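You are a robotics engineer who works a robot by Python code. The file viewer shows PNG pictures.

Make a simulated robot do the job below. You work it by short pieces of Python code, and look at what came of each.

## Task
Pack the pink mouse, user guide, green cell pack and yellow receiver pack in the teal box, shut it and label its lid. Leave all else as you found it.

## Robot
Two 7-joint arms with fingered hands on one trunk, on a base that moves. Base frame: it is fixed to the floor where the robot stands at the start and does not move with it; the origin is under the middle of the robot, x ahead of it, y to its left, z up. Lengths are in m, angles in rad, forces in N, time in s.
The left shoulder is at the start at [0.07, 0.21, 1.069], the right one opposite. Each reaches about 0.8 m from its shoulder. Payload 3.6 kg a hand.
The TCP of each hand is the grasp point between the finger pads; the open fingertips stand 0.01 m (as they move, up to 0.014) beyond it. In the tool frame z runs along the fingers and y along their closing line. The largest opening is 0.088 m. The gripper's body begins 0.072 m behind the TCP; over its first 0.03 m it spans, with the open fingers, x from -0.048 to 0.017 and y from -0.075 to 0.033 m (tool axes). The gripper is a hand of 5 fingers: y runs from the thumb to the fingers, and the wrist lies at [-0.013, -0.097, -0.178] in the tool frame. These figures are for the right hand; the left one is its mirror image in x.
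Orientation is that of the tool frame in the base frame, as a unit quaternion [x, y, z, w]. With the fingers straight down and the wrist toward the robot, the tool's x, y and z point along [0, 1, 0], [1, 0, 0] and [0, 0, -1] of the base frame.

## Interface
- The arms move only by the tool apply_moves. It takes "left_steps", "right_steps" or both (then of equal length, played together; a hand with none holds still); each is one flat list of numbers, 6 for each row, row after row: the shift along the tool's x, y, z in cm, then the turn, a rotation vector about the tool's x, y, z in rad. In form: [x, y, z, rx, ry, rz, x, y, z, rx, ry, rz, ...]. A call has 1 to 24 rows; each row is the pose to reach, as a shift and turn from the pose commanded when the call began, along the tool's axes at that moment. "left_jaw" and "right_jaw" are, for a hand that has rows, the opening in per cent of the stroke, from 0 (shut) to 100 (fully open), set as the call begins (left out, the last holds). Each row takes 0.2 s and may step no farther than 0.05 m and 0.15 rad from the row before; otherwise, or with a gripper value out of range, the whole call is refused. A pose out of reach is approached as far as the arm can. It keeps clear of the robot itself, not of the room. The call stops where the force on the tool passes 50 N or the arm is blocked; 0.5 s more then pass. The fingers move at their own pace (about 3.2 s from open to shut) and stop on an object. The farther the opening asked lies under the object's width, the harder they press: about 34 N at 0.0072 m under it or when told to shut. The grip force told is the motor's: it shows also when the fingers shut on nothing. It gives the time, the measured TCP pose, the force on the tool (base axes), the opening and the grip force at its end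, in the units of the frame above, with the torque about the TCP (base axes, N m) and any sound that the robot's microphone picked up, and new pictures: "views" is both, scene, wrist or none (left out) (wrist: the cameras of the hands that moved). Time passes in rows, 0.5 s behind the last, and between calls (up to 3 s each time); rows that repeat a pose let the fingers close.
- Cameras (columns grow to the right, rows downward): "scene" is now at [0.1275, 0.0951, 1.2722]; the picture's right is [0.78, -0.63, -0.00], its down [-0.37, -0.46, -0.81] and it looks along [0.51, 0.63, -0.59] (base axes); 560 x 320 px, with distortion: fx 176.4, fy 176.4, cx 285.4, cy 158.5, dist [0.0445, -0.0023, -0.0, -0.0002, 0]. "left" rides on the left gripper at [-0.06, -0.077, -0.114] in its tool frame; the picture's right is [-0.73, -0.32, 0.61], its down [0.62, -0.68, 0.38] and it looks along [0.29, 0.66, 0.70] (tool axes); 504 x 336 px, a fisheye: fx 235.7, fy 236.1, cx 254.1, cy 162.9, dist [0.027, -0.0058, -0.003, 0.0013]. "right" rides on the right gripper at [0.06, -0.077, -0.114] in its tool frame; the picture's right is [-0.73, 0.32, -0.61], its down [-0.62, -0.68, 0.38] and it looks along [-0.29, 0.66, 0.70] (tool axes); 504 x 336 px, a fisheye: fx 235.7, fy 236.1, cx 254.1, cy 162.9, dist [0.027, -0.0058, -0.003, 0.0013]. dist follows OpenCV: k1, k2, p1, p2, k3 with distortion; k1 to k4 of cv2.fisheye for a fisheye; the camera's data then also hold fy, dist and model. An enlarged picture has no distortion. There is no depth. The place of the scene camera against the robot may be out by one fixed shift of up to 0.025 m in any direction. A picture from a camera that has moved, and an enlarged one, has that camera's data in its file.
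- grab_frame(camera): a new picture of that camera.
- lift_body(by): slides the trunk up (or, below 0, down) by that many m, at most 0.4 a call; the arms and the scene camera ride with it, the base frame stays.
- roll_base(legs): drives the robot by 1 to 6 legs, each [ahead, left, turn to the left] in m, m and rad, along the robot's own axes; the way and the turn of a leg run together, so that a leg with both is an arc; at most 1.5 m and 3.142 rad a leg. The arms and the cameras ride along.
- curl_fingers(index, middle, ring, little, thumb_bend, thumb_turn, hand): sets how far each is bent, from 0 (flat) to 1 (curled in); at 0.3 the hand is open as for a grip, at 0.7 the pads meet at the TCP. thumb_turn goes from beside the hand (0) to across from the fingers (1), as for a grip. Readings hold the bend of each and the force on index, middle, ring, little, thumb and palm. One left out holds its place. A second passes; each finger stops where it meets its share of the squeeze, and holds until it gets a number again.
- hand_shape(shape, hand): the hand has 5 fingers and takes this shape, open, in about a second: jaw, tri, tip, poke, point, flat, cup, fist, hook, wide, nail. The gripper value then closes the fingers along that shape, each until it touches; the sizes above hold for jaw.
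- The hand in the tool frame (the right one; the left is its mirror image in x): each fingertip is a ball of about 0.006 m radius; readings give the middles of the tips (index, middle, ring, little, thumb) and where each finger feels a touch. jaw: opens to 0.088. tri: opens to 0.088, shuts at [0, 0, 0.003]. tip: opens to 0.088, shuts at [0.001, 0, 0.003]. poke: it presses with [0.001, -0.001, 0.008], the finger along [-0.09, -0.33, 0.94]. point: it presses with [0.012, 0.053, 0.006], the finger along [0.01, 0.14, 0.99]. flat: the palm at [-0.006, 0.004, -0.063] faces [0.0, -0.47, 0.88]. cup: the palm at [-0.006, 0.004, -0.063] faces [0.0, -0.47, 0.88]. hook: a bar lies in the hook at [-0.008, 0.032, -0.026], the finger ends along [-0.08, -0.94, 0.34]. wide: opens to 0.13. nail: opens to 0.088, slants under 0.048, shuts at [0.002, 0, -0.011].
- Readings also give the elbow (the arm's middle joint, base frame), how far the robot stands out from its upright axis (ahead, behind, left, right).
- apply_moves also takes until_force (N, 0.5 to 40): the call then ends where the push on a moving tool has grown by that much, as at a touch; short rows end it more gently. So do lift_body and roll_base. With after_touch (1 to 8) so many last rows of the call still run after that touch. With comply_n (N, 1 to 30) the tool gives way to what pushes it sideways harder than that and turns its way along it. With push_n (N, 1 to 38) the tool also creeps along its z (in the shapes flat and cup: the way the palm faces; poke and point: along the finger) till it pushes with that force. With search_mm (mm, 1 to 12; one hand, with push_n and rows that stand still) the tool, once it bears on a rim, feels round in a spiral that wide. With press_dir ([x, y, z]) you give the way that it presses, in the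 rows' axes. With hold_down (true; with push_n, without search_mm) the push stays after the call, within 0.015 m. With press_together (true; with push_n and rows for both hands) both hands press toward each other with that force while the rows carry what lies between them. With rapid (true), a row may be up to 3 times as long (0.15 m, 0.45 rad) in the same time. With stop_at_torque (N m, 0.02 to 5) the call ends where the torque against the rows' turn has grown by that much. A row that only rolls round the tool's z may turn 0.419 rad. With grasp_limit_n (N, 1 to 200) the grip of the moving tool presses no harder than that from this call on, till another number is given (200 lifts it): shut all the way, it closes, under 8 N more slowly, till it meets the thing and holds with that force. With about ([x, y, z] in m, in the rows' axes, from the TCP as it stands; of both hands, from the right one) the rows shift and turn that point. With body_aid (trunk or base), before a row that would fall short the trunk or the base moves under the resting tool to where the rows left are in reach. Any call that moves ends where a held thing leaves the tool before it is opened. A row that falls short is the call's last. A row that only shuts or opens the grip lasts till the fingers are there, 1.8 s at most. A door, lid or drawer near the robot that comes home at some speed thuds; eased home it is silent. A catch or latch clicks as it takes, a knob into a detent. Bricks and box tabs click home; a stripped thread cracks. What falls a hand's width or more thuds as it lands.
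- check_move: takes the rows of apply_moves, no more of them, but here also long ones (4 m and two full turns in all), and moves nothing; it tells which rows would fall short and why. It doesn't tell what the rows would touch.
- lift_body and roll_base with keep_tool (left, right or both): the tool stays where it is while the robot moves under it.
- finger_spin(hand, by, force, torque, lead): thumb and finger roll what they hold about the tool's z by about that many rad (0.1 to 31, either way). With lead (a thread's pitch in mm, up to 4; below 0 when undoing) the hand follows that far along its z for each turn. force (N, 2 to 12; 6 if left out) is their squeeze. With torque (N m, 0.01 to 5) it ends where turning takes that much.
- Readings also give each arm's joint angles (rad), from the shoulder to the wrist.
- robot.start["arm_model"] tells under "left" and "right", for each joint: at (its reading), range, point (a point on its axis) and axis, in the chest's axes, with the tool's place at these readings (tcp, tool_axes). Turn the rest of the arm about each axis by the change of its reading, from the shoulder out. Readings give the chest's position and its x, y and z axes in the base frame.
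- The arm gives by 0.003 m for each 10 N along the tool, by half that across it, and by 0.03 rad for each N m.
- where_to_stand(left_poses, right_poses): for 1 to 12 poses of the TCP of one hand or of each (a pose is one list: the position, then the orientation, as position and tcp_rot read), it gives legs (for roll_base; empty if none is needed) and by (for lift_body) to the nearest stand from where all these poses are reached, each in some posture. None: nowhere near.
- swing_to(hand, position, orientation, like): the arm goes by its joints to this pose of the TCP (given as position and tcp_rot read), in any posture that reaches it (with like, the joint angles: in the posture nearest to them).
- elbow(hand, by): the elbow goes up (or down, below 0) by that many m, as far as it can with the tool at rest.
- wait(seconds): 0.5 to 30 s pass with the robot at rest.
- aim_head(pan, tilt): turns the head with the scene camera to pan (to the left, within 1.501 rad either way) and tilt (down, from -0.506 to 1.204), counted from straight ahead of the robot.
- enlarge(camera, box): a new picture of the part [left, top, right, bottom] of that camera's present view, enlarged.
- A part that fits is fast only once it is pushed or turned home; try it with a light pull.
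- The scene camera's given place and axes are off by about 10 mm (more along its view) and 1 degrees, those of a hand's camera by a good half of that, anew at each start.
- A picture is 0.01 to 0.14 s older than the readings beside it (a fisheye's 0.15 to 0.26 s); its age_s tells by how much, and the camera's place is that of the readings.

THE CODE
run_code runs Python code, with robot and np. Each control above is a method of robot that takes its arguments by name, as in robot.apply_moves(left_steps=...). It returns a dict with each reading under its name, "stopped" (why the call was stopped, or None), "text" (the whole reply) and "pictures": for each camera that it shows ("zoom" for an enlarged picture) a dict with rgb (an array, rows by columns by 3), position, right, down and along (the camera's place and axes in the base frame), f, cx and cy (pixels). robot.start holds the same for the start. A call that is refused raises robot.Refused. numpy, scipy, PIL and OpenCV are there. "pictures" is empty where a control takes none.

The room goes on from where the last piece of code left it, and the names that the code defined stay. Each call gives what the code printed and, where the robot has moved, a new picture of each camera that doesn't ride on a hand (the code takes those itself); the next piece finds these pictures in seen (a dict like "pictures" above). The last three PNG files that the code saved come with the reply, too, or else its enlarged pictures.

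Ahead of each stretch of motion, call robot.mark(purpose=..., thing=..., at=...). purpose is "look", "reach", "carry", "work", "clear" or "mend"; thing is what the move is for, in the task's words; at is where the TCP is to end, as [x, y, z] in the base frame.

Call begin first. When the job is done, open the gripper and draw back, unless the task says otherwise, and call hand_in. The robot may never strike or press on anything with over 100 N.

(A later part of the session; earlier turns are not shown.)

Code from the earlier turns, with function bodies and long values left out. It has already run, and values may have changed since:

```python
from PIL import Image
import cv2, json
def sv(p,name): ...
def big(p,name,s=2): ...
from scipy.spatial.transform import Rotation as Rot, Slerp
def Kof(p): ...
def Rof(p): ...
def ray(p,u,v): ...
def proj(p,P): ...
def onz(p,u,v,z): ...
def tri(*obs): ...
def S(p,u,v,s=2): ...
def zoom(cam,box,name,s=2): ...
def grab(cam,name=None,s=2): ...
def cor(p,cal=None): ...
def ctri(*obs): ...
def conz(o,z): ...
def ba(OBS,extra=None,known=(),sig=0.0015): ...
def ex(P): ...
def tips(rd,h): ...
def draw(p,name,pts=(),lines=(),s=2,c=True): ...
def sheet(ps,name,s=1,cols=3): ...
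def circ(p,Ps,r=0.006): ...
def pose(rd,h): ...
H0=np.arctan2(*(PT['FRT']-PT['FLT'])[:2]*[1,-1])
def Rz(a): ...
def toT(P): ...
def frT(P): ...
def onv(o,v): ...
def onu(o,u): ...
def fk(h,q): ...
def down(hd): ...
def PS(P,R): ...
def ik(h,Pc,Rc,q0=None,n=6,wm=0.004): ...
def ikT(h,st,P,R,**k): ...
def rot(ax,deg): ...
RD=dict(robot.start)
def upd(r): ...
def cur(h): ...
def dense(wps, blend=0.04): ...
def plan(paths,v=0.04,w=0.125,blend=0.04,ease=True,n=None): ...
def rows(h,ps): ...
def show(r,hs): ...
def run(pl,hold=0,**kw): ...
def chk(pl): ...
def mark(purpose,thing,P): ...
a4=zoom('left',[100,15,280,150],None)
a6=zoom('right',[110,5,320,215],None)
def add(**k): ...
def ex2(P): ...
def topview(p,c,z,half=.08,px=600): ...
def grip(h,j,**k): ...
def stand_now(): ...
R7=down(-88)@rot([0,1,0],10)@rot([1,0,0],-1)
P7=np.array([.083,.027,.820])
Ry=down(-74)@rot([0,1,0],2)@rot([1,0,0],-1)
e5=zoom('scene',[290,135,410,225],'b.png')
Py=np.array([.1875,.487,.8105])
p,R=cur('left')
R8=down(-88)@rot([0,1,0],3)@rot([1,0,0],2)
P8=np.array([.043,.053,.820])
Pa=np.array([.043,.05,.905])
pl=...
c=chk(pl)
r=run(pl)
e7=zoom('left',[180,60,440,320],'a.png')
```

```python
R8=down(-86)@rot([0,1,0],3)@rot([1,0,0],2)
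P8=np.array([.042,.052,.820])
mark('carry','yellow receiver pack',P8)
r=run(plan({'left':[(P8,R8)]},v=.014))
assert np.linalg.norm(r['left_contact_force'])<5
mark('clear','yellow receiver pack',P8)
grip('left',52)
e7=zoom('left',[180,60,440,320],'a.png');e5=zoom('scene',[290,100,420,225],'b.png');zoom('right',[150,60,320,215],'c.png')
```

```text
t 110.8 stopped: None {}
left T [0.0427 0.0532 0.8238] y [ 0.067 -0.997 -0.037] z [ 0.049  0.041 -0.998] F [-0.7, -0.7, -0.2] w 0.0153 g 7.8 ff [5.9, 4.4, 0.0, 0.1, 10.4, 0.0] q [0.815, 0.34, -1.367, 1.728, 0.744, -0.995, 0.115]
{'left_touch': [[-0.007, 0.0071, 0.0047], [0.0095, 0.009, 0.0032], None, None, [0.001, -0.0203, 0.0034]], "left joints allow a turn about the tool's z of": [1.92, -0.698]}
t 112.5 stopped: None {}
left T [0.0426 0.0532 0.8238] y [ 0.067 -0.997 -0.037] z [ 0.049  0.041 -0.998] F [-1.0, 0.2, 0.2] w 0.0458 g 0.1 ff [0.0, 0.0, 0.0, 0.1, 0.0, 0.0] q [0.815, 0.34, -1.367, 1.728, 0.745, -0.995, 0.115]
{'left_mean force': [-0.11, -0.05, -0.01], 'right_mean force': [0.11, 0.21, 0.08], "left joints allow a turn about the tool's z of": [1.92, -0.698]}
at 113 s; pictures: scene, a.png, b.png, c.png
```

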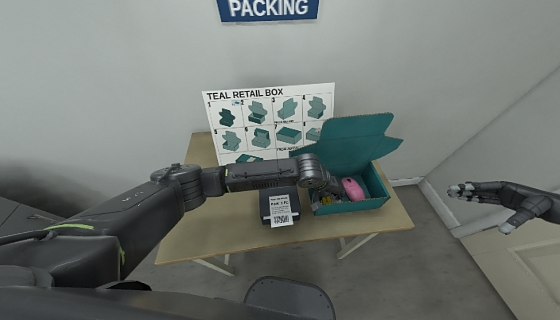

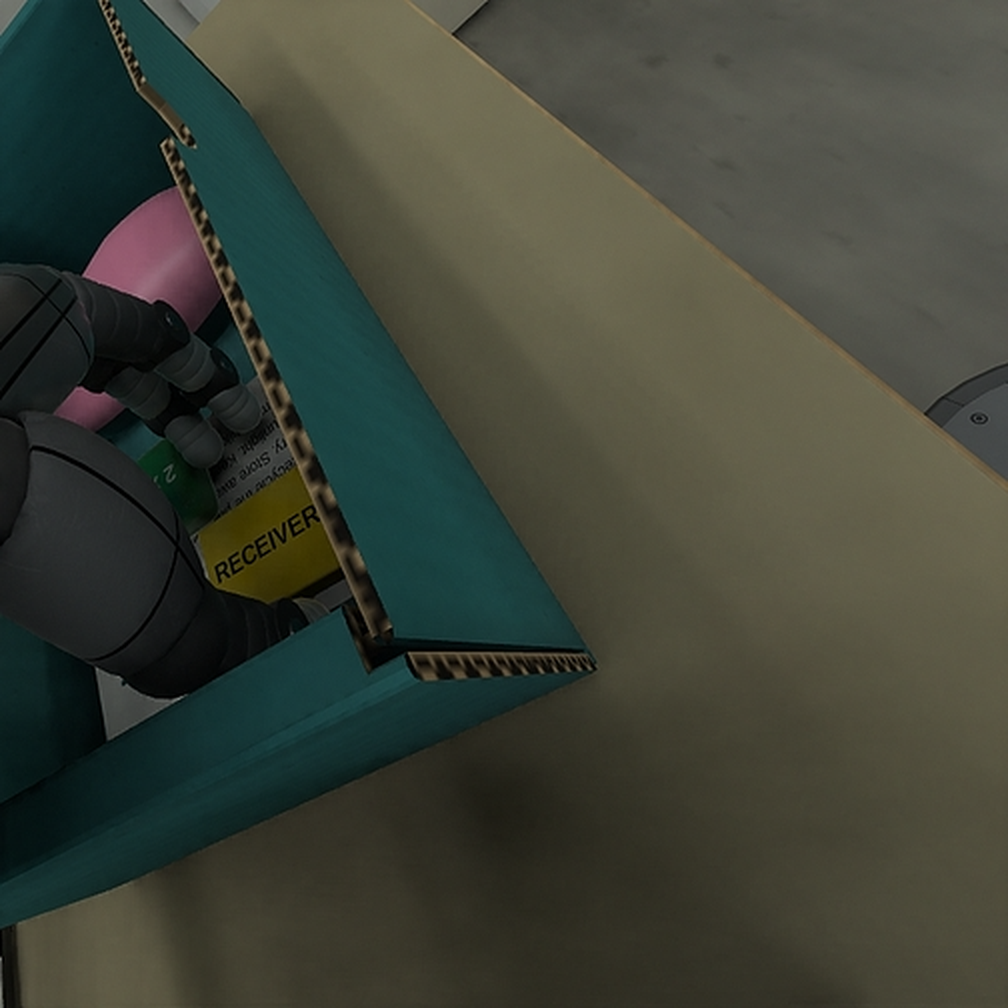

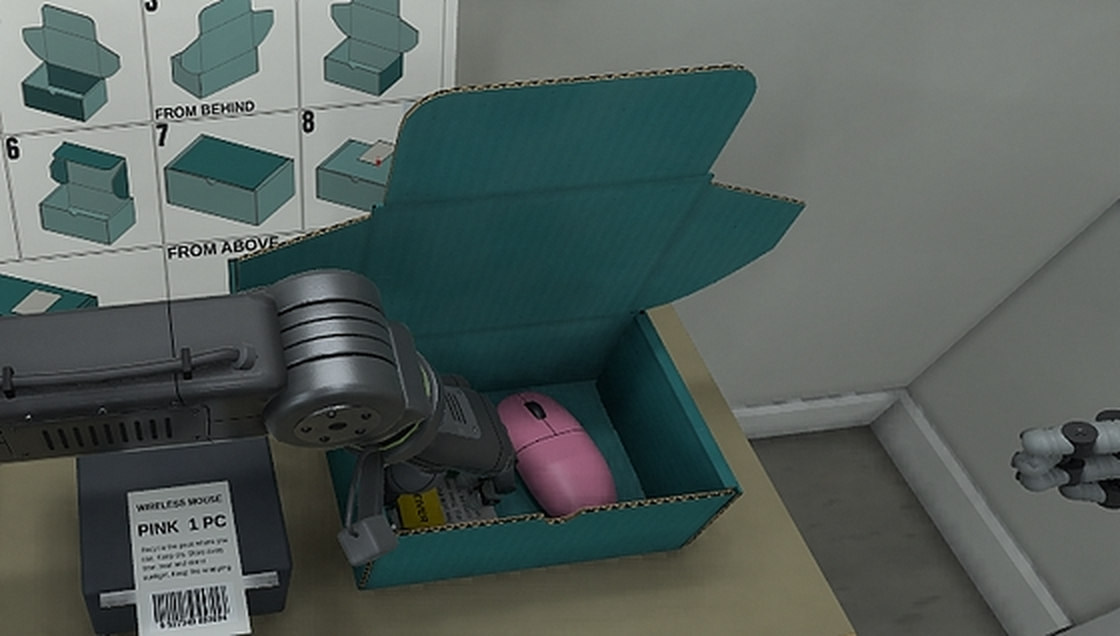

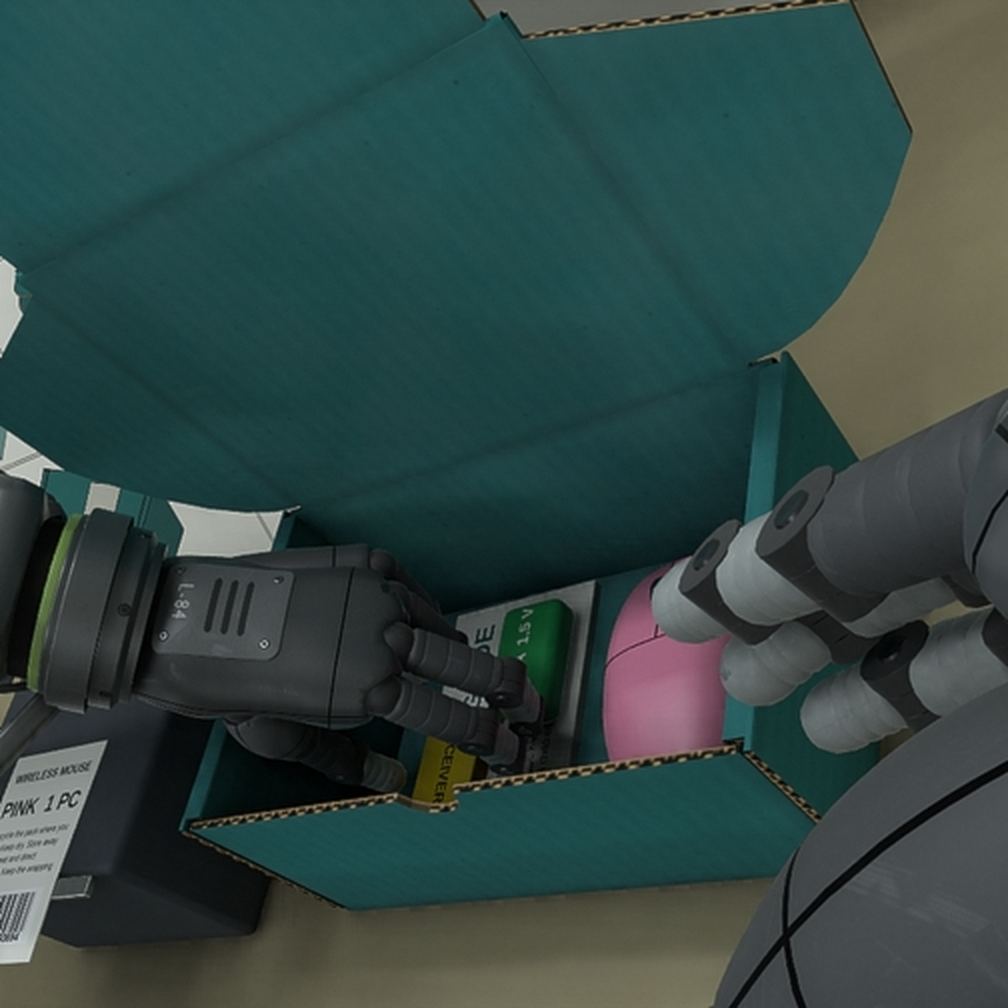

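```python
for u in [(825,574),(850,553),(868,533),(890,497),(905,460),(915,420),(873,331),(648,355),(637,341),(622,343),(520,205),(490,170),(440,151),(410,158),(170,358)]:
    P=onu(S(a6,*u),.127);P=onu(S(a6,*u),.130-(P[2]-.883)*.03);print(u,P)
print([toT(ctri(S(a6,412,158),S(e5,737,68))[0]),toT(ctri(S(a6,172,356),S(e5,455,91))[0])])
BX=dict(u=0.,v=0.,yaw=0.)
HU,HZ,LL,WH,FL=.131,.883,.129,.0965,.075
WING=np.array([[0,.002],[.012,.004],[.026,.012],[.04,.022],[.055,.037],[.066,.05],[.073,.061],[.073,.098],[0,.124]])
def bx(P):
    c=np.array([.065,0,0]);return (np.array(P)-c)@Rz(np.radians(BX['yaw'])).T+c+[BX['u'],BX['v'],0]
def lidax(phi):
    f=np.radians(phi);return np.array([-np.sin(f),0,np.cos(f)]),np.array([-np.cos(f),0,-np.sin(f)])  # along the lid, inward normal
def lidpt(phi,h,n,v):
    e,m=lidax(phi);return bx(np.array([HU,v,HZ])+h*e+n*m)
def wingpt(phi,al,sg,s,h,off=0):
    a=np.radians(al);return lidpt(phi,h,s*np.sin(a)-off*np.cos(a),sg*(WH+s*np.cos(a)+off*np.sin(a)))
def flappt(phi,be,s,v,off=0):
    b=np.radians(be);return lidpt(phi,LL+s*np.cos(b)+off*np.sin(b),s*np.sin(b)-off*np.cos(b),v)
def boxlines(phi,be,aL,aR):
    L=[[bx([u,v,.8845]) for u,v in [(-.003,.1093),(.132,.1093),(.132,-.1093),(-.003,-.1093),(-.003,.1093)]],[bx([-.003,.1093,.8845]),bx([-.003,.1093,.801]),bx([-.003,-.1093,.801]),bx([-.003,-.1093,.8845])]]
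    L.append([lidpt(phi,0,0,WH),lidpt(phi,LL,0,WH),lidpt(phi,LL,0,-WH),lidpt(phi,0,0,-WH)])
    L.append([flappt(phi,be,s,v) for s,v in [(0,.094),(FL-.02,.094),(FL-.006,.088),(FL,.074),(FL,-.074),(FL-.006,-.088),(FL-.02,-.094),(0,-.094)]])
    for al,sg in ((aL,1),(aR,-1)): L.append([wingpt(phi,al,sg,s,h) for s,h in WING])
    return [frT(np.array(l)) for l in L]
draw(a6,'a.png',lines=boxlines(1.5,0,0,0));draw(e5,'b.png',lines=boxlines(1.5,0,0,0));draw(a4,'c.png',lines=boxlines(1.5,0,0,0))
def RB(h,hd=25,tilt=30,pitch=0):
    sg=1 if h=='right' else -1
    return rot([0,1,0],-pitch)@down(sg*hd)@rot([0,1,0],sg*tilt)
print(RB('right'),RB('left',0,70))
for st in [(-.45,.02,0,1.22)]:
  for h,n,P,R in [('right','flap0',[.115,-.06,1.07],RB('right')),('right','flap1',[.02,-.06,1.01],RB('right')),('left','sup',[.045,.04,.98],RB('left',0,70)),
   ('right','w0',[.175,-.145,.96],RB('right')),('left','w0',[.175,.145,.96],RB('left')),('right','w1',[.045,-.09,.93],RB('right',pitch=45)),('left','w1',[.045,.09,.93],RB('left',pitch=45)),
   ('left','lab',[-.028,.218,.874],RB('left',0,0,70)),('left','lab2',[.03,-.02,.895],RB('left',0,0,60)),('right','lab',[-.028,.218,.874],RB('right',0,0,70)),('right','lab2',[.03,-.02,.895],RB('right',0,0,60))]:
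    q,e,el=ikT(h,st,P,R,n=3,q0=RD[h+'_joint angles']);print(h,n,round(e,4),q.round(2),el.round(2))
```

```text
(825, 574) [ 0.1299 -0.1047  0.8832]
(850, 553) [ 0.1297 -0.1199  0.8904]
(868, 533) [ 0.1295 -0.1314  0.8978]
(890, 497) [ 0.1291 -0.1467  0.9118]
(905, 460) [ 0.1287 -0.1584  0.9261]
(915, 420) [ 0.1282 -0.1679  0.941 ]
(873, 331) [ 0.1271 -0.1681  0.9791]
(648, 355) [ 0.1263 -0.097   1.0065]
(637, 341) [ 0.1261 -0.0967  1.0125]
(622, 343) [ 0.1261 -0.0917  1.0144]
(520, 205) [ 0.1246 -0.0917  1.0644]
(490, 170) [ 0.1242 -0.0906  1.0758]
(440, 151) [ 0.1239 -0.0813  1.0865]
(410, 158) [ 0.1238 -0.072   1.0896]
(170, 358) [0.1238 0.0632 1.0888]
[array([ 0.1282, -0.071 ,  1.0904]), array([0.1323, 0.0699, 1.0888])]
[[-0.366   0.9063 -0.2113]
 [ 0.7849  0.4226  0.4532]
 [ 0.5     0.     -0.866 ]] [[ 0.      1.      0.    ]
 [ 0.342   0.     -0.9397]
 [-0.9397  0.     -0.342 ]]
right flap0 0.0 [ 1.45  0.79 -1.41  1.64  1.66 -0.86  0.53] [-0.15 -0.39  1.2 ]
right flap1 0.0 [ 1.22  0.98 -1.36  2.05  1.33 -0.78  0.8 ] [-0.2  -0.43  1.16]
left sup 0.0 [ 0.38  0.68 -0.71  1.96  0.96 -0.47  1.16] [-0.27  0.41  1.  ]
right w0 0.0 [ 1.15  0.7  -1.2   1.18  1.79 -0.9  -0.04] [-0.15 -0.37  1.13]
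left w0 0.0 [ 1.16  0.65 -1.22  1.21  1.72 -0.87  0.06] [-0.14  0.39  1.13]
right w1 0.0001 [ 1.    1.06 -1.67  2.04  2.29  0.42 -1.04] [-0.24 -0.45  1.12]
left w1 0.0 [ 0.28  0.78 -0.76  2.04  0.22 -0.34  0.64] [-0.3   0.43  1.  ]
left lab 0.0001 [-0.45  0.37 -0.31  1.85  0.8   0.68 -0.63] [-0.48  0.33  0.95]
left lab2 0.0 [-0.    0.02 -0.86  1.65  1.47  0.86 -1.54] [-0.36  0.21  0.91]
right lab 0.0006 [ 0.17 -0.39 -1.18  0.87  1.19  1.32 -1.19] [-0.32 -0.05  0.95]
right lab2 0.0003 [-0.04  0.24 -0.8   1.82  1.58  0.82 -1.52] [-0.37 -0.24  0.92]
at 113 s; pictures: a.png, b.png, c.png
```

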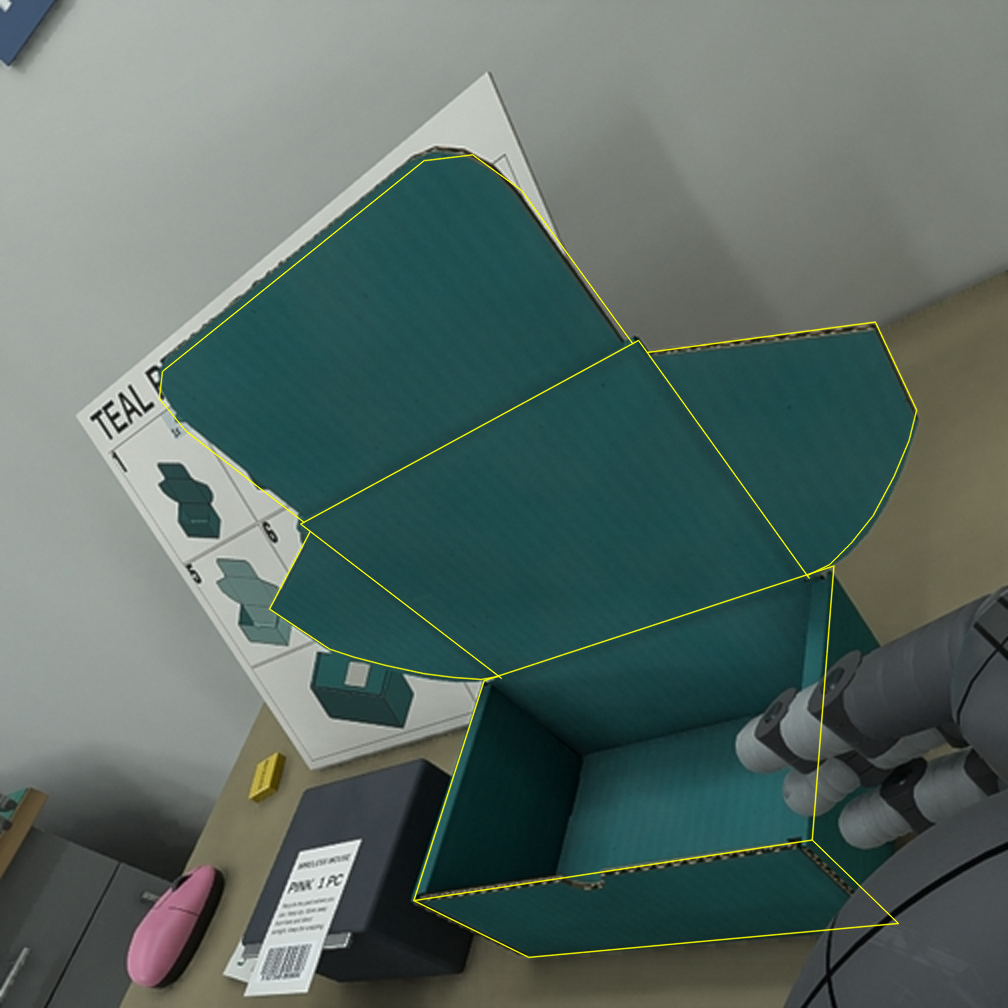

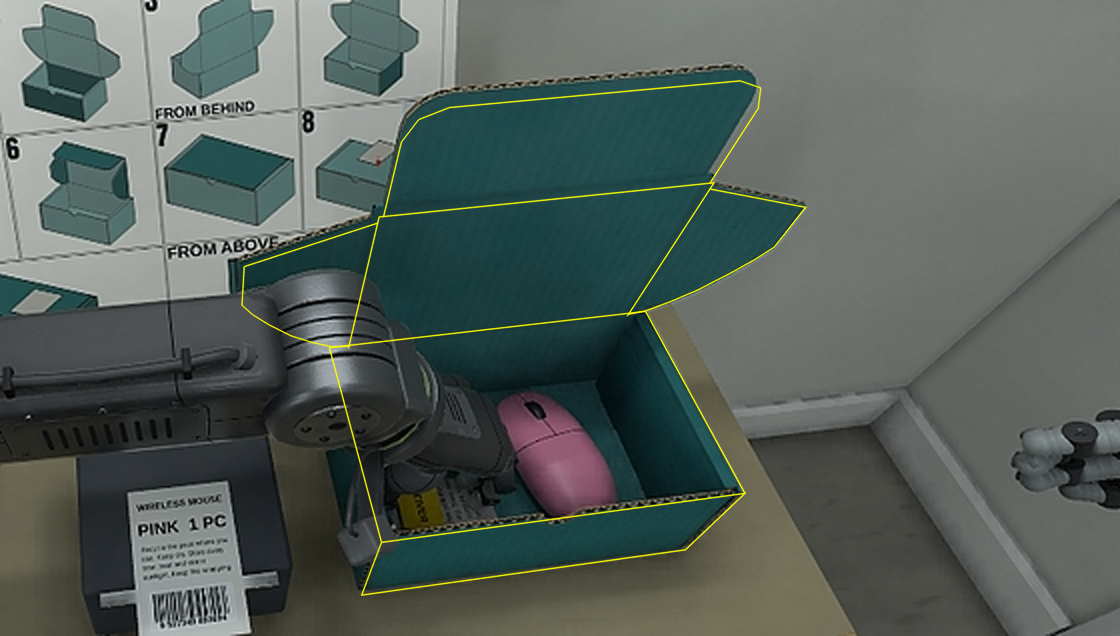

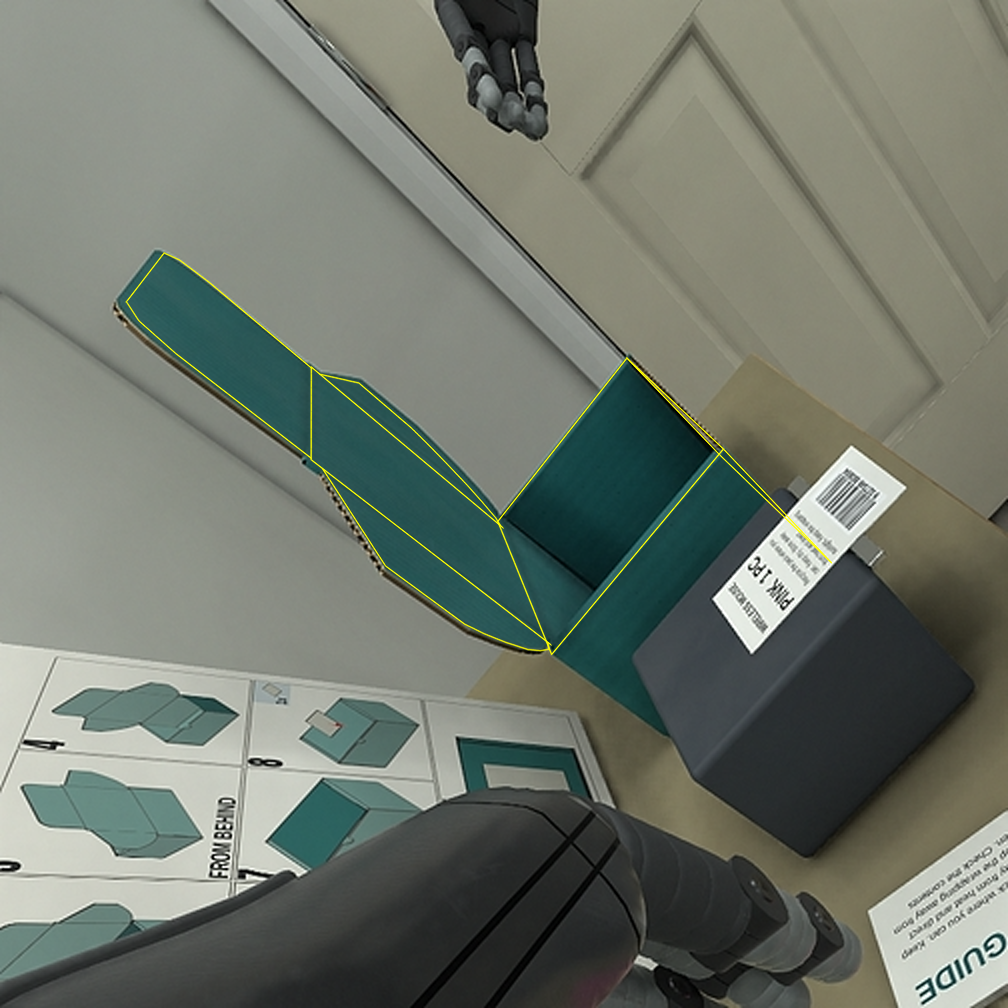

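```python
FL=.077;WING=np.array([[0,.0],[.008,.0],[.0235,.0075],[.035,.015],[.05,.029],[.062,.043],[.072,.058],[.072,.097],[0,.124]])
p,R=cur('left');pr,Rr=cur('right')
PL=np.array([.025,.05,.98]);RL=RB('left',50,30)
PR=np.array([.03,-.11,1.11]);RR=RB('right')
Rmid=Slerp([0,1],Rot.from_matrix([Rr,RR]))(.4).as_matrix()
pl=plan({'left':[([.042,.048,.915],R),(PL,RL)],'right':[(pr+(PR-pr)*.4,Rmid),(PR,RR)]},v=.025,w=.11,blend=.02);c=chk(pl)
assert 'every row is in reach' in c['text']
mark('clear','yellow receiver pack',PL)
r=run(pl)
r=upd(robot.hand_shape(shape='tri',hand='right'))
x,y,hd=RD['robot x, y, heading'];tgt=frT([-.45,.02,0]);turn=H0-hd
leg=Rz(-hd-turn/2)@(tgt-[x,y,0])/np.sinc(turn/2/np.pi);print(leg,turn)
mark('reach','teal box',PR)
r=upd(robot.roll_base(legs=[[float(leg[0]),float(leg[1]),float(turn)]],keep_tool='both'));show(r,['left','right']);print(stand_now())
f1=grab('left');f2=grab('right');f3=grab('scene')
draw(f1,'a.png',lines=boxlines(1.5,0,0,0));draw(f2,'b.png',lines=boxlines(1.5,0,0,0));draw(f3,'c.png',lines=boxlines(1.5,0,0,0),s=2.5)
```

```text
13 rows: every row is in reach
left fingertips at the last pose, as now bent (base frame): [[0.687, 0.168, 0.981], [0.694, 0.18, 0.973], [0.685, 0.229, 1.01], [0.689, 0.238, 1.01], [0.641, 0.206, 0.977]]
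right fingertips at the last pose, as now bent (base frame): [[0.752, 0.078, 1.112], [0.761, 0.07, 1.104], [0.77, 0.06, 1.1], [0.781, 0.044, 1.107], [0.682, 0.008, 1.11]]
t 116.1 stopped: None {}
left T [0.0258 0.0494 0.9795] y [ 0.646 -0.763  0.002] z [-0.383 -0.326 -0.864] F [-0.8, -1.1, 0.3] w 0.0454 g 0.0 ff [0.0, 0.0, 0.1, 0.1, 0.0, 0.0] q [0.796, 0.421, -1.051, 2.075, 0.836, -1.183, 0.951]
right T [ 0.0296 -0.1106  1.1105] y [0.905 0.425 0.002] z [-0.21   0.451 -0.867] F [-0.4, -1.0, 0.7] w 0.0882 g 0.1 ff [0.1, 0.0, 0.1, 0.0, 0.0, 0.0] q [2.098, 1.25, -2.077, 1.813, 2.382, -1.014, -0.253]
{"left joints allow a turn about the tool's z of": [2.269, -2.618], "right joints allow a turn about the tool's z of": [1.92, -0.698]}
[-0.079  -0.2472  0.    ] 0.29939020153779833
t 122.7 stopped: None {}
left T [0.023  0.051  0.9795] y [ 0.647 -0.762  0.002] z [-0.379 -0.324 -0.867] F [-0.5, -0.5, -0.2] w 0.0454 g 0.1 ff [0.0, 0.0, 0.0, 0.0, 0.1, 0.0] q [0.874, 0.621, -0.906, 1.751, 1.496, -1.164, 0.147]
right T [ 0.0293 -0.1063  1.1115] y [0.905 0.425 0.002] z [-0.21   0.451 -0.867] F [-0.1, -0.5, 0.3] w 0.0863 g 0.0 ff [0.0, 0.1, 0.1, 0.0, 0.0, 0.0] q [2.201, 1.018, -2.203, 2.019, 2.019, -0.578, 0.492]
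(np.float64(-0.44903692772021775), np.float64(0.02039400679768836), np.float64(-0.022356901275359366), np.float64(1.2191))
at 123 s; pictures: scene, a.png, b.png, c.png
```

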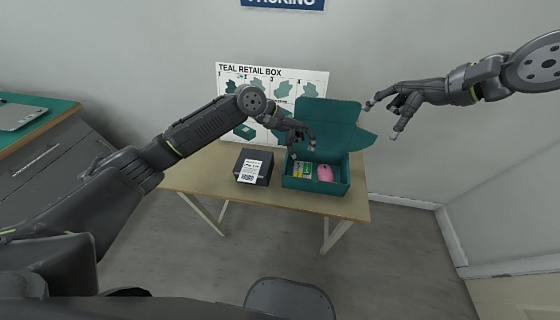

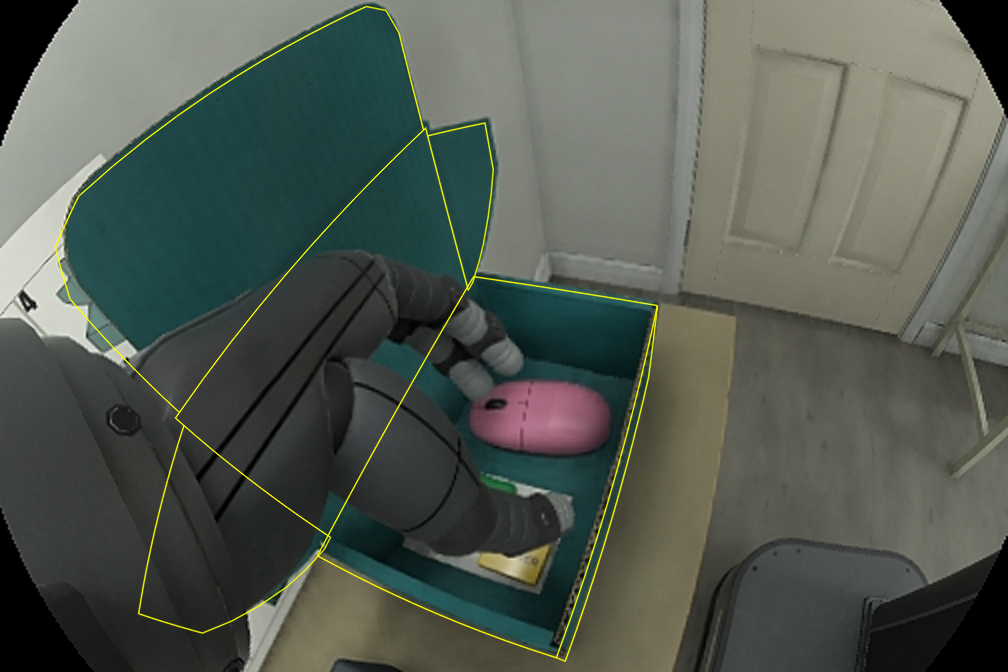

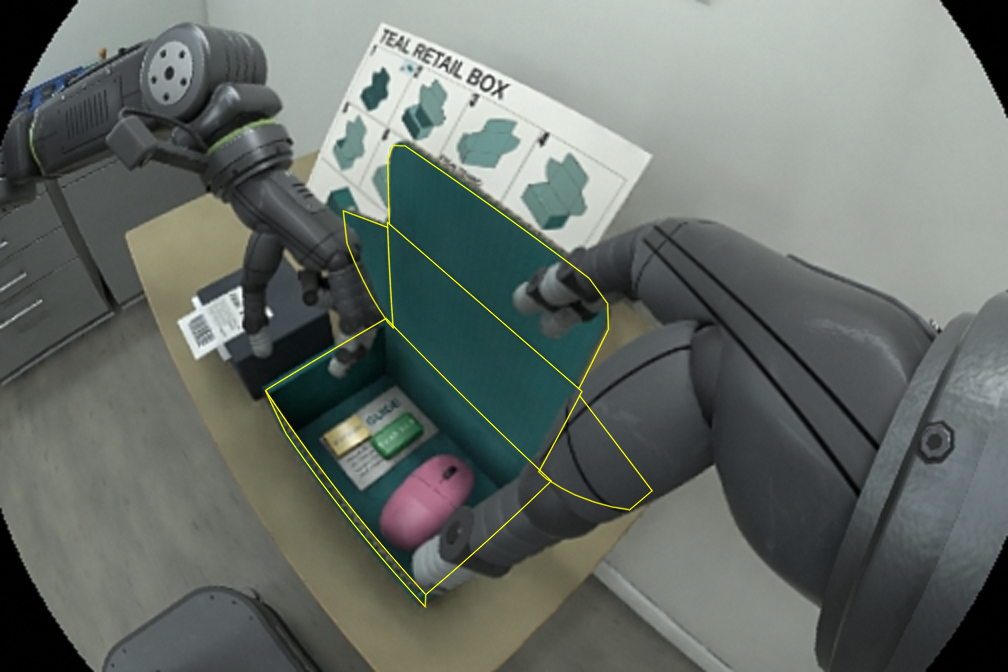

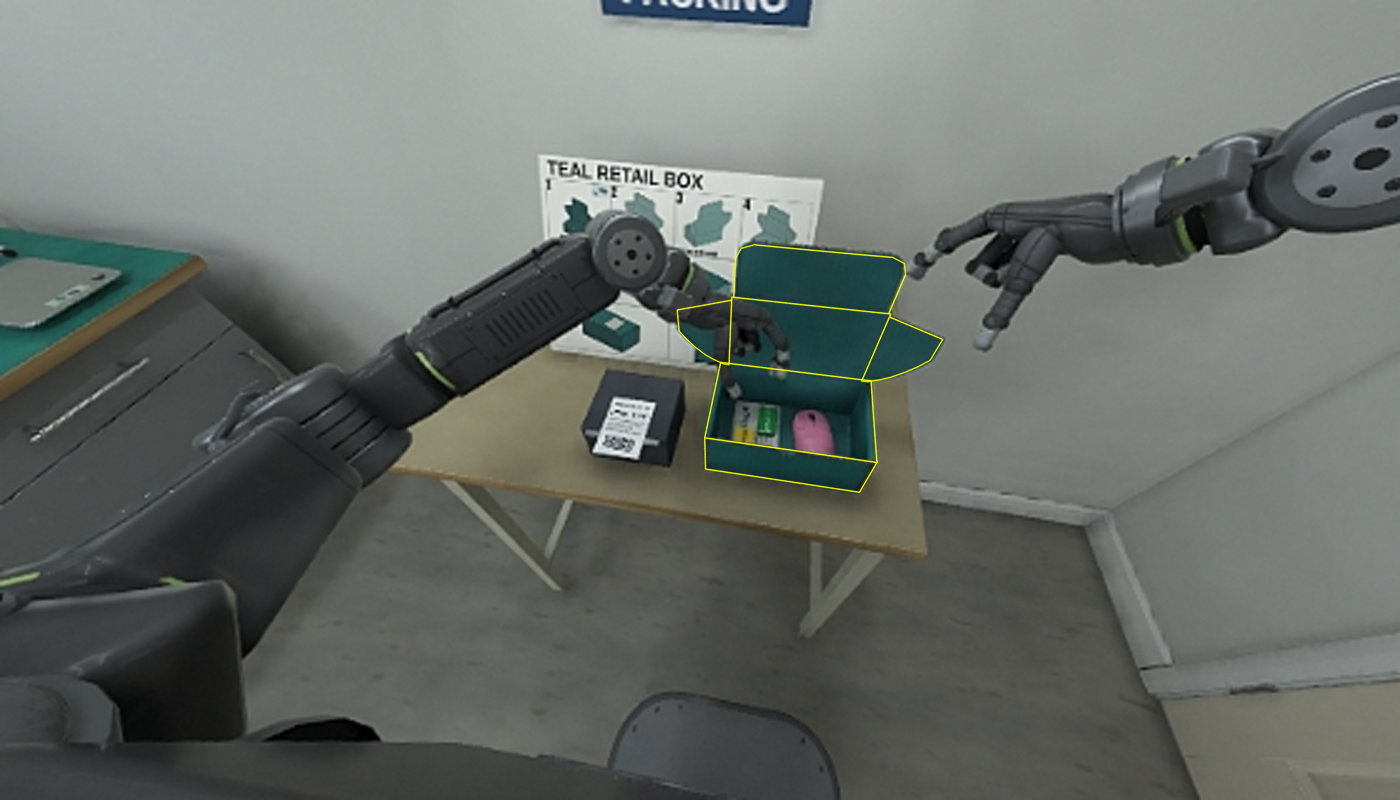

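```python
def hand_caps(h,w,shape='tri'):
    # capsules (a,b,r,name) in the tool frame; w = opening in m
    C=[];yt=w/2+.006
    def finger(n,m,t,l=(.041,.024,.016)):
        m=np.array(m,float);t=np.array(t,float);d=t-m;D=np.linalg.norm(d);l=np.array(l)
        best=min(np.linspace(0,1.9,96),key=lambda b:abs(abs(l[0]+l[1]*np.exp(1j*b)+l[2]*np.exp(1.75j*b))-D))
        pts=np.cumsum([l[0],l[1]*np.exp(1j*best),l[2]*np.exp(1.75j*best)]);pts=pts/pts[-1]*D
        e=d/D;nn=np.cross([1,0,0],e);nn/=np.linalg.norm(nn)
        P=[m]+[m+e*q.real+nn*q.imag for q in pts]
        for k in range(3): C.append((P[k],P[k+1],(.0085,.0075,.0063)[k],n+str(k)))
    xi,xm=(.007,-.007) if shape=='tri' else (.005,-.009)
    finger('ind',(.011,.020,-.068),(xi,yt,.003));finger('mid',(-.007,.023,-.068),(xm,yt,.0035),(.045,.026,.016))
    if shape=='tri':
        finger('ring',(-.023,.020,-.068),(-.021,-.006,-.046));finger('lit',(-.039,.014,-.070),(-.030,-.007,-.052),(.035,.02,.015))
    else:
        finger('ring',(-.023,.020,-.068),(-.023,yt,0));finger('lit',(-.039,.014,-.070),(-.036,yt,-.013),(.035,.02,.015))
    b=np.array([.002,-.024,-.078]);t=np.array([0,-yt,.002]);k=b+(t-b)*.42+[0,-.006,0];j=b+(t-b)*.78+[0,-.006,0]
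    C+=[(b,k,.016,'th0'),(k,j,.010,'th1'),(j,t,.0075,'th2')]
    for x in (.006,-.014,-.035): C.append((np.array([x,.015,-.075]),np.array([x*.7-.004,-.04,-.102]),.014,'palm'))
    C+=[(np.array([-.013,-.068,-.138]),np.array([-.013,-.085,-.162]),.036,'flange'),(np.array([-.013,-.097,-.178]),np.array([-.013,-.098,-.179]),.048,'wrist'),(np.array([.063,-.084,-.122]),np.array([.067,-.093,-.131]),.017,'cam')]
    s=np.array([1 if h=='right' else -1,1,1])
    return [(a*s,b*s,r,n) for a,b,r,n in C]
def hand_pts(h,P,R,w,shape='tri'):
    C=hand_caps(h,w,shape);pts=[];rs=[];ns=[]
    for a,b,r,n in C:
        k=max(2,int(np.linalg.norm(b-a)/.003));pts+=list(np.linspace(a,b,k));rs+=[r]*k;ns+=[n]*k
    return np.array(P)+np.array(pts)@R.T,np.array(rs),ns
def drawhand(p,h,w,shape='tri',s=2):
    q=cor(p);im=cv2.resize(np.clip((p['rgb']/255.)**.6*255,0,255).astype(np.uint8),None,fx=s,fy=s,interpolation=cv2.INTER_CUBIC)
    P,R=cur(h)
    for a,b,r,n in hand_caps(h,w,shape):
        W=frT(P+np.array([a,b])@R.T);u=proj(q,W)*s
        cv2.line(im,tuple(u[0].astype(int).tolist()),tuple(u[1].astype(int).tolist()),(255,0,0),1,cv2.LINE_AA)
        cv2.circle(im,tuple(u[1].astype(int).tolist()),int(abs(r/((W[1]-q['position'])@q['along'])*q['f']*s)),(255,255,0),1,cv2.LINE_AA)
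    return im
g1=zoom('right',[40,5,215,200],None);g2=zoom('scene',[350,40,540,160],None)
Image.fromarray(drawhand(g1,'left',.0454)).save('a.png');Image.fromarray(drawhand(g2,'right',.0863)).save('b.png')
```

```text
at 123 s; pictures: a.png, b.png
```

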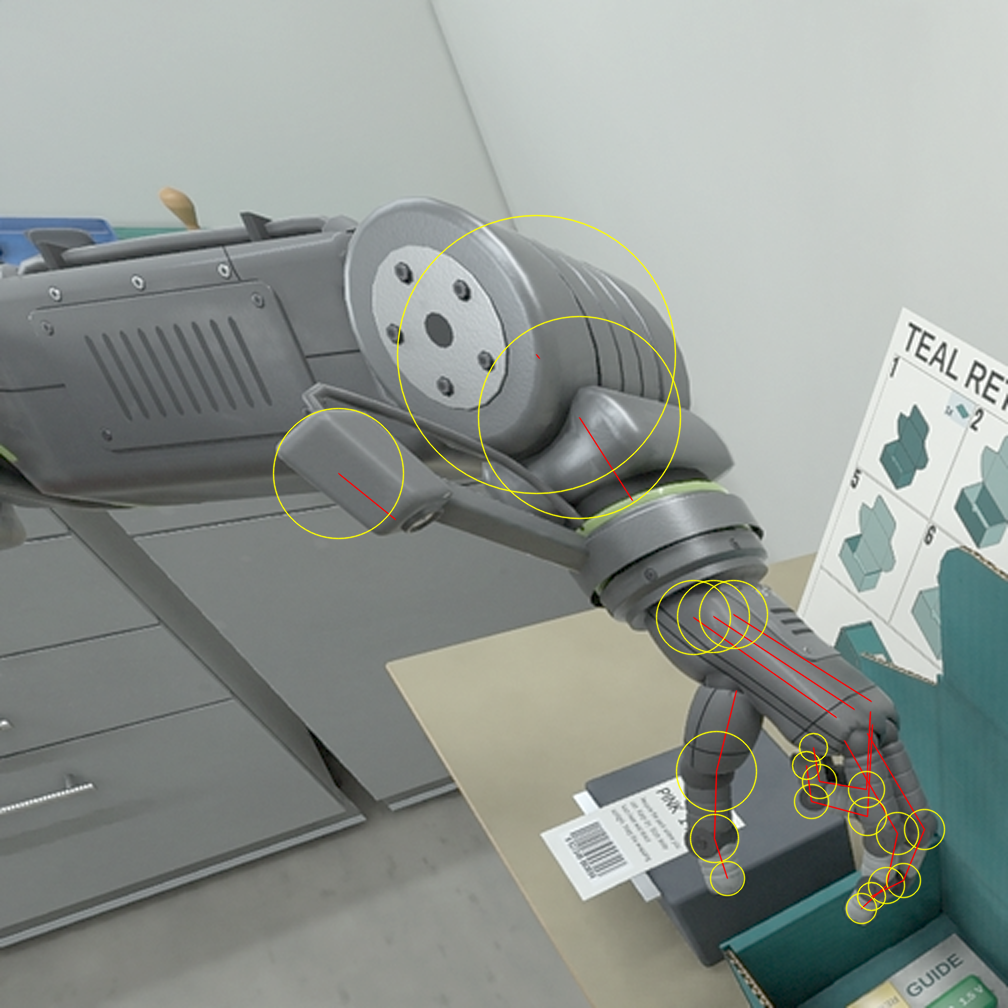

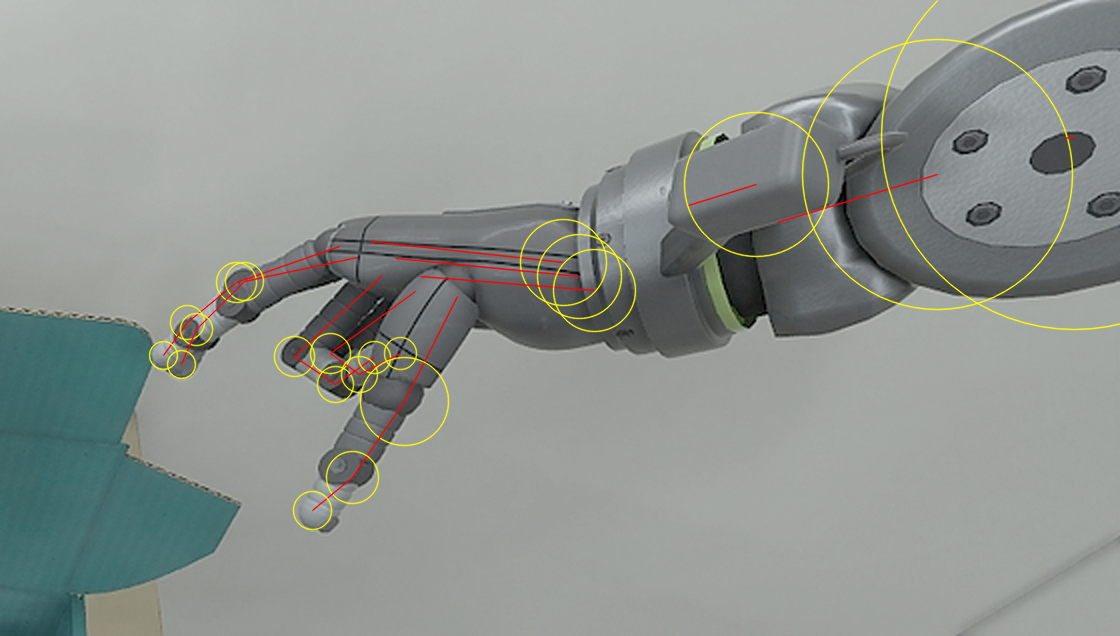

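```python
_hc=hand_caps
def hand_caps(h,w,shape='tri'):
    C=[(a,b,.0135 if n=='th0' else r,n) for a,b,r,n in _hc(h,w,shape)];s=np.array([1 if h=='right' else -1,1,1])
    return C+[(np.array([-.013,-.056,-.122])*s,np.array([-.013,-.066,-.136])*s,.03,'flange')]
def polydist(X,poly):
    poly=np.array(poly);n=sum(np.cross(poly[i]-poly[0],poly[i+1]-poly[0]) for i in range(1,len(poly)-1));n/=np.linalg.norm(n)
    A=poly;B=np.roll(poly,-1,0);E=B-A
    t=np.clip(np.einsum('pij,ij->pi',X[:,None]-A,E)/(E*E).sum(1),0,1);de=np.linalg.norm(X[:,None]-A-t[...,None]*E,axis=2).min(1)
    ins=(np.einsum('pij,j->pi',np.cross(E,X[:,None]-A),n)>=-1e-9).all(1)
    return np.where(ins,np.abs((X-poly[0])@n),de)
def panels(phi,be,aL,aR):
    D=dict(lid=[lidpt(phi,0,0,WH),lidpt(phi,LL,0,WH),lidpt(phi,LL,0,-WH),lidpt(phi,0,0,-WH)],
     flap=[flappt(phi,be,s,v) for s,v in [(0,.092),(FL-.02,.092),(FL-.006,.086),(FL,.072),(FL,-.072),(FL-.006,-.086),(FL-.02,-.092),(0,-.092)]],
     wL=[wingpt(phi,aL,1,s,h) for s,h in WING],wR=[wingpt(phi,aR,-1,s,h) for s,h in WING],
     rim=[bx([u,v,.883]) for u,v in [(-.002,.108),(.131,.108),(.131,-.108),(-.002,-.108)]],
     prn=[[-.042,.158,.875],[.105,.158,.875],[.105,.282,.875],[-.042,.282,.875]],
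     brd=[[.18,.415,.805],[.322,.415,1.065],[.322,-.005,1.065],[.18,-.005,.805]],
     tab=[[-.066,.57,.8],[.45,.57,.8],[.45,-.19,.8],[-.066,-.19,.8]])
    return D
def clear(h,P,R,w,state,shape='tri',lim=.02):
    X,rs,ns=hand_pts(h,P,R,w,shape);out=[]
    for k,poly in panels(*state).items():
        d=polydist(X,poly)-rs-.0013;seen_={}
        for i in np.argsort(d):
            if d[i]>lim or len(seen_)>=3: break
            seen_.setdefault(ns[i],round(d[i]*1000))
        if seen_: out.append(k+':'+','.join(f'{a}={b}' for a,b in seen_.items()))
    return ' | '.join(out)
RS=RB('left',-4,74);PSu=np.array([.052,.038,.978])
RF=RB('right',15,10);wF=.086
it=np.array([.007,wF/2+.006,.003])
def tcp_for(R,local,target): return np.array(target)-R@np.array(local)
for phi,be in [(1.5,0),(10,5),(10,25),(10,45),(10,60),(10,80),(10,100)]:
    P=tcp_for(RF,it,flappt(phi,be,.060,.01,.0075))
    print(phi,be,P,'R',clear('right',P,RF,wF,(phi,be,0,0)));print('      L',clear('left',PSu,RS,.088,(phi,be,0,0)))
```

```text
1.5 0 [ 0.0881 -0.0098  1.0739] R flap:ind2=0,ind1=1,mid2=3
      L lid:mid1=12,mid2=13,mid0=14 | wL:mid0=20
10 5 [ 0.0549 -0.0098  1.0717] R flap:ind2=0,mid2=3,ring0=3
      L lid:mid1=-2,mid2=-1,mid0=-1 | flap:ind0=9,ind1=10,ind2=14 | wL:mid0=10,mid1=11,ind0=17
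10 25 [ 0.0349 -0.0098  1.0652] R flap:ind2=0,mid2=1,ring0=6
      L lid:mid1=-2,mid2=-1,mid0=-1 | flap:ind0=9,ind1=10,ind2=14 | wL:mid0=10,mid1=11,ind0=17
10 45 [ 0.0183 -0.0098  1.0523] R flap:mid2=0,ind2=0,ring0=12
      L lid:mid1=-2,mid2=-1,mid0=-1 | flap:ind0=9,ind1=10,ind2=14 | wL:mid0=10,mid1=11,ind0=17
10 60 [ 0.0094 -0.0098  1.0393] R flap:mid2=-2,ind2=0,mid1=13
      L lid:mid1=-2,mid2=-1,mid0=-1 | flap:ind0=7,ind1=8,palm=12 | wL:mid0=10,mid1=11,ind0=17
10 80 [ 0.0032 -0.0098  1.0193] R flap:mid2=-3,ind2=0,mid1=10
      L lid:mid1=-2,mid2=-1,mid0=-1 | flap:ind0=-4,palm=3,ind1=5 | wL:mid0=10,mid1=11,ind0=17
10 100 [ 0.0042 -0.0098  0.9983] R flap:mid2=-4,ind2=0,mid1=5
      L lid:mid1=-2,mid2=-1,mid0=-1 | flap:ind0=-10,ind1=-1,mid0=3 | wL:mid0=10,mid1=11,ind0=17
at 123 s; pictures: none, as the robot has not moved
```

```python
PSu=np.array([.051,.038,.974])
P0=tcp_for(RF,it,flappt(1.5,0,.060,.01,.018))
pl_,Rl=cur('left');Rmid=Slerp([0,1],Rot.from_matrix([Rl,RS]))(.8).as_matrix()
pl=plan({'left':[([.035,.042,.976],Rmid),(PSu,RS)],'right':[(P0+[.003,0,.04],RF),(P0,RF)]},v=.018,w=.11,blend=.015);c=chk(pl)
for (P,R),(P2,R2) in zip(pl['left'],pl['right']): print(clear('left',P,R,.088,(1.5,0,0,0)),' || ',clear('right',P2,R2,.088,(1.5,0,0,0)))
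assert 'every row is in reach' in c['text']
mark('reach','teal box',P0)
r=run(pl,left_jaw=100)
def look(state,zs=(255,85,395,205)):
    global f1,f2,f3
    f1=grab('left');f2=grab('right');f3=zoom('scene',zs,None);L=boxlines(*state)
    draw(f1,'a.png',lines=L);draw(f2,'b.png',lines=L);draw(f3,'c.png',lines=L)
look((1.5,0,0,0))
```

```text
12 rows: every row is in reach
left fingertips at the last pose, as now bent (base frame): [[0.726, 0.194, 0.981], [0.724, 0.197, 0.965], [0.673, 0.233, 0.967], [0.669, 0.24, 0.958], [0.67, 0.174, 0.973]]
right fingertips at the last pose, as now bent (base frame): [[0.793, 0.187, 1.073], [0.801, 0.176, 1.07], [0.766, 0.128, 1.116], [0.771, 0.118, 1.12], [0.713, 0.129, 1.073]]
  ||  
  ||  
  ||  
  ||  flap:mid2=17
  ||  flap:mid2=13,ind2=19
  ||  flap:mid2=11,ind2=16
  ||  flap:mid2=13,ind2=16
  ||  flap:mid2=18,ind2=19
  ||  
  ||  flap:ind2=15,mid2=18
lid:mid1=15,mid2=16,mid0=17  ||  flap:ring0=6,ring1=7,ind2=12
lid:mid1=13,mid2=14,mid0=15  ||  flap:ring0=-1,ring1=0,lit0=5
t 126.6 stopped: None {}
left T [0.0522 0.0375 0.9732] y [ 0.997  0.071 -0.   ] z [ 0.069 -0.958 -0.278] F [0.3, 0.1, 0.6] w 0.0828 g 0.0 ff [0.0, 0.0, 0.0, 0.1, 0.1, 0.0] q [0.246, 0.538, -0.562, 1.95, 0.902, -0.501, 1.1]
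right T [ 0.1003 -0.0112  1.075 ] y [0.966 0.258 0.   ] z [-0.043  0.163 -0.986] F [0.0, -1.1, 0.4] w 0.0863 g 0.0 ff [0.0, 0.1, 0.1, 0.0, 0.0, 0.0] q [2.117, 0.478, -2.169, 1.82, 1.389, -0.696, 1.283]
{"left joints allow a turn about the tool's z of": [0.175, -2.967], "right joints allow a turn about the tool's z of": [1.745, -1.745]}
at 127 s; pictures: scene, a.png, b.png, c.png
```

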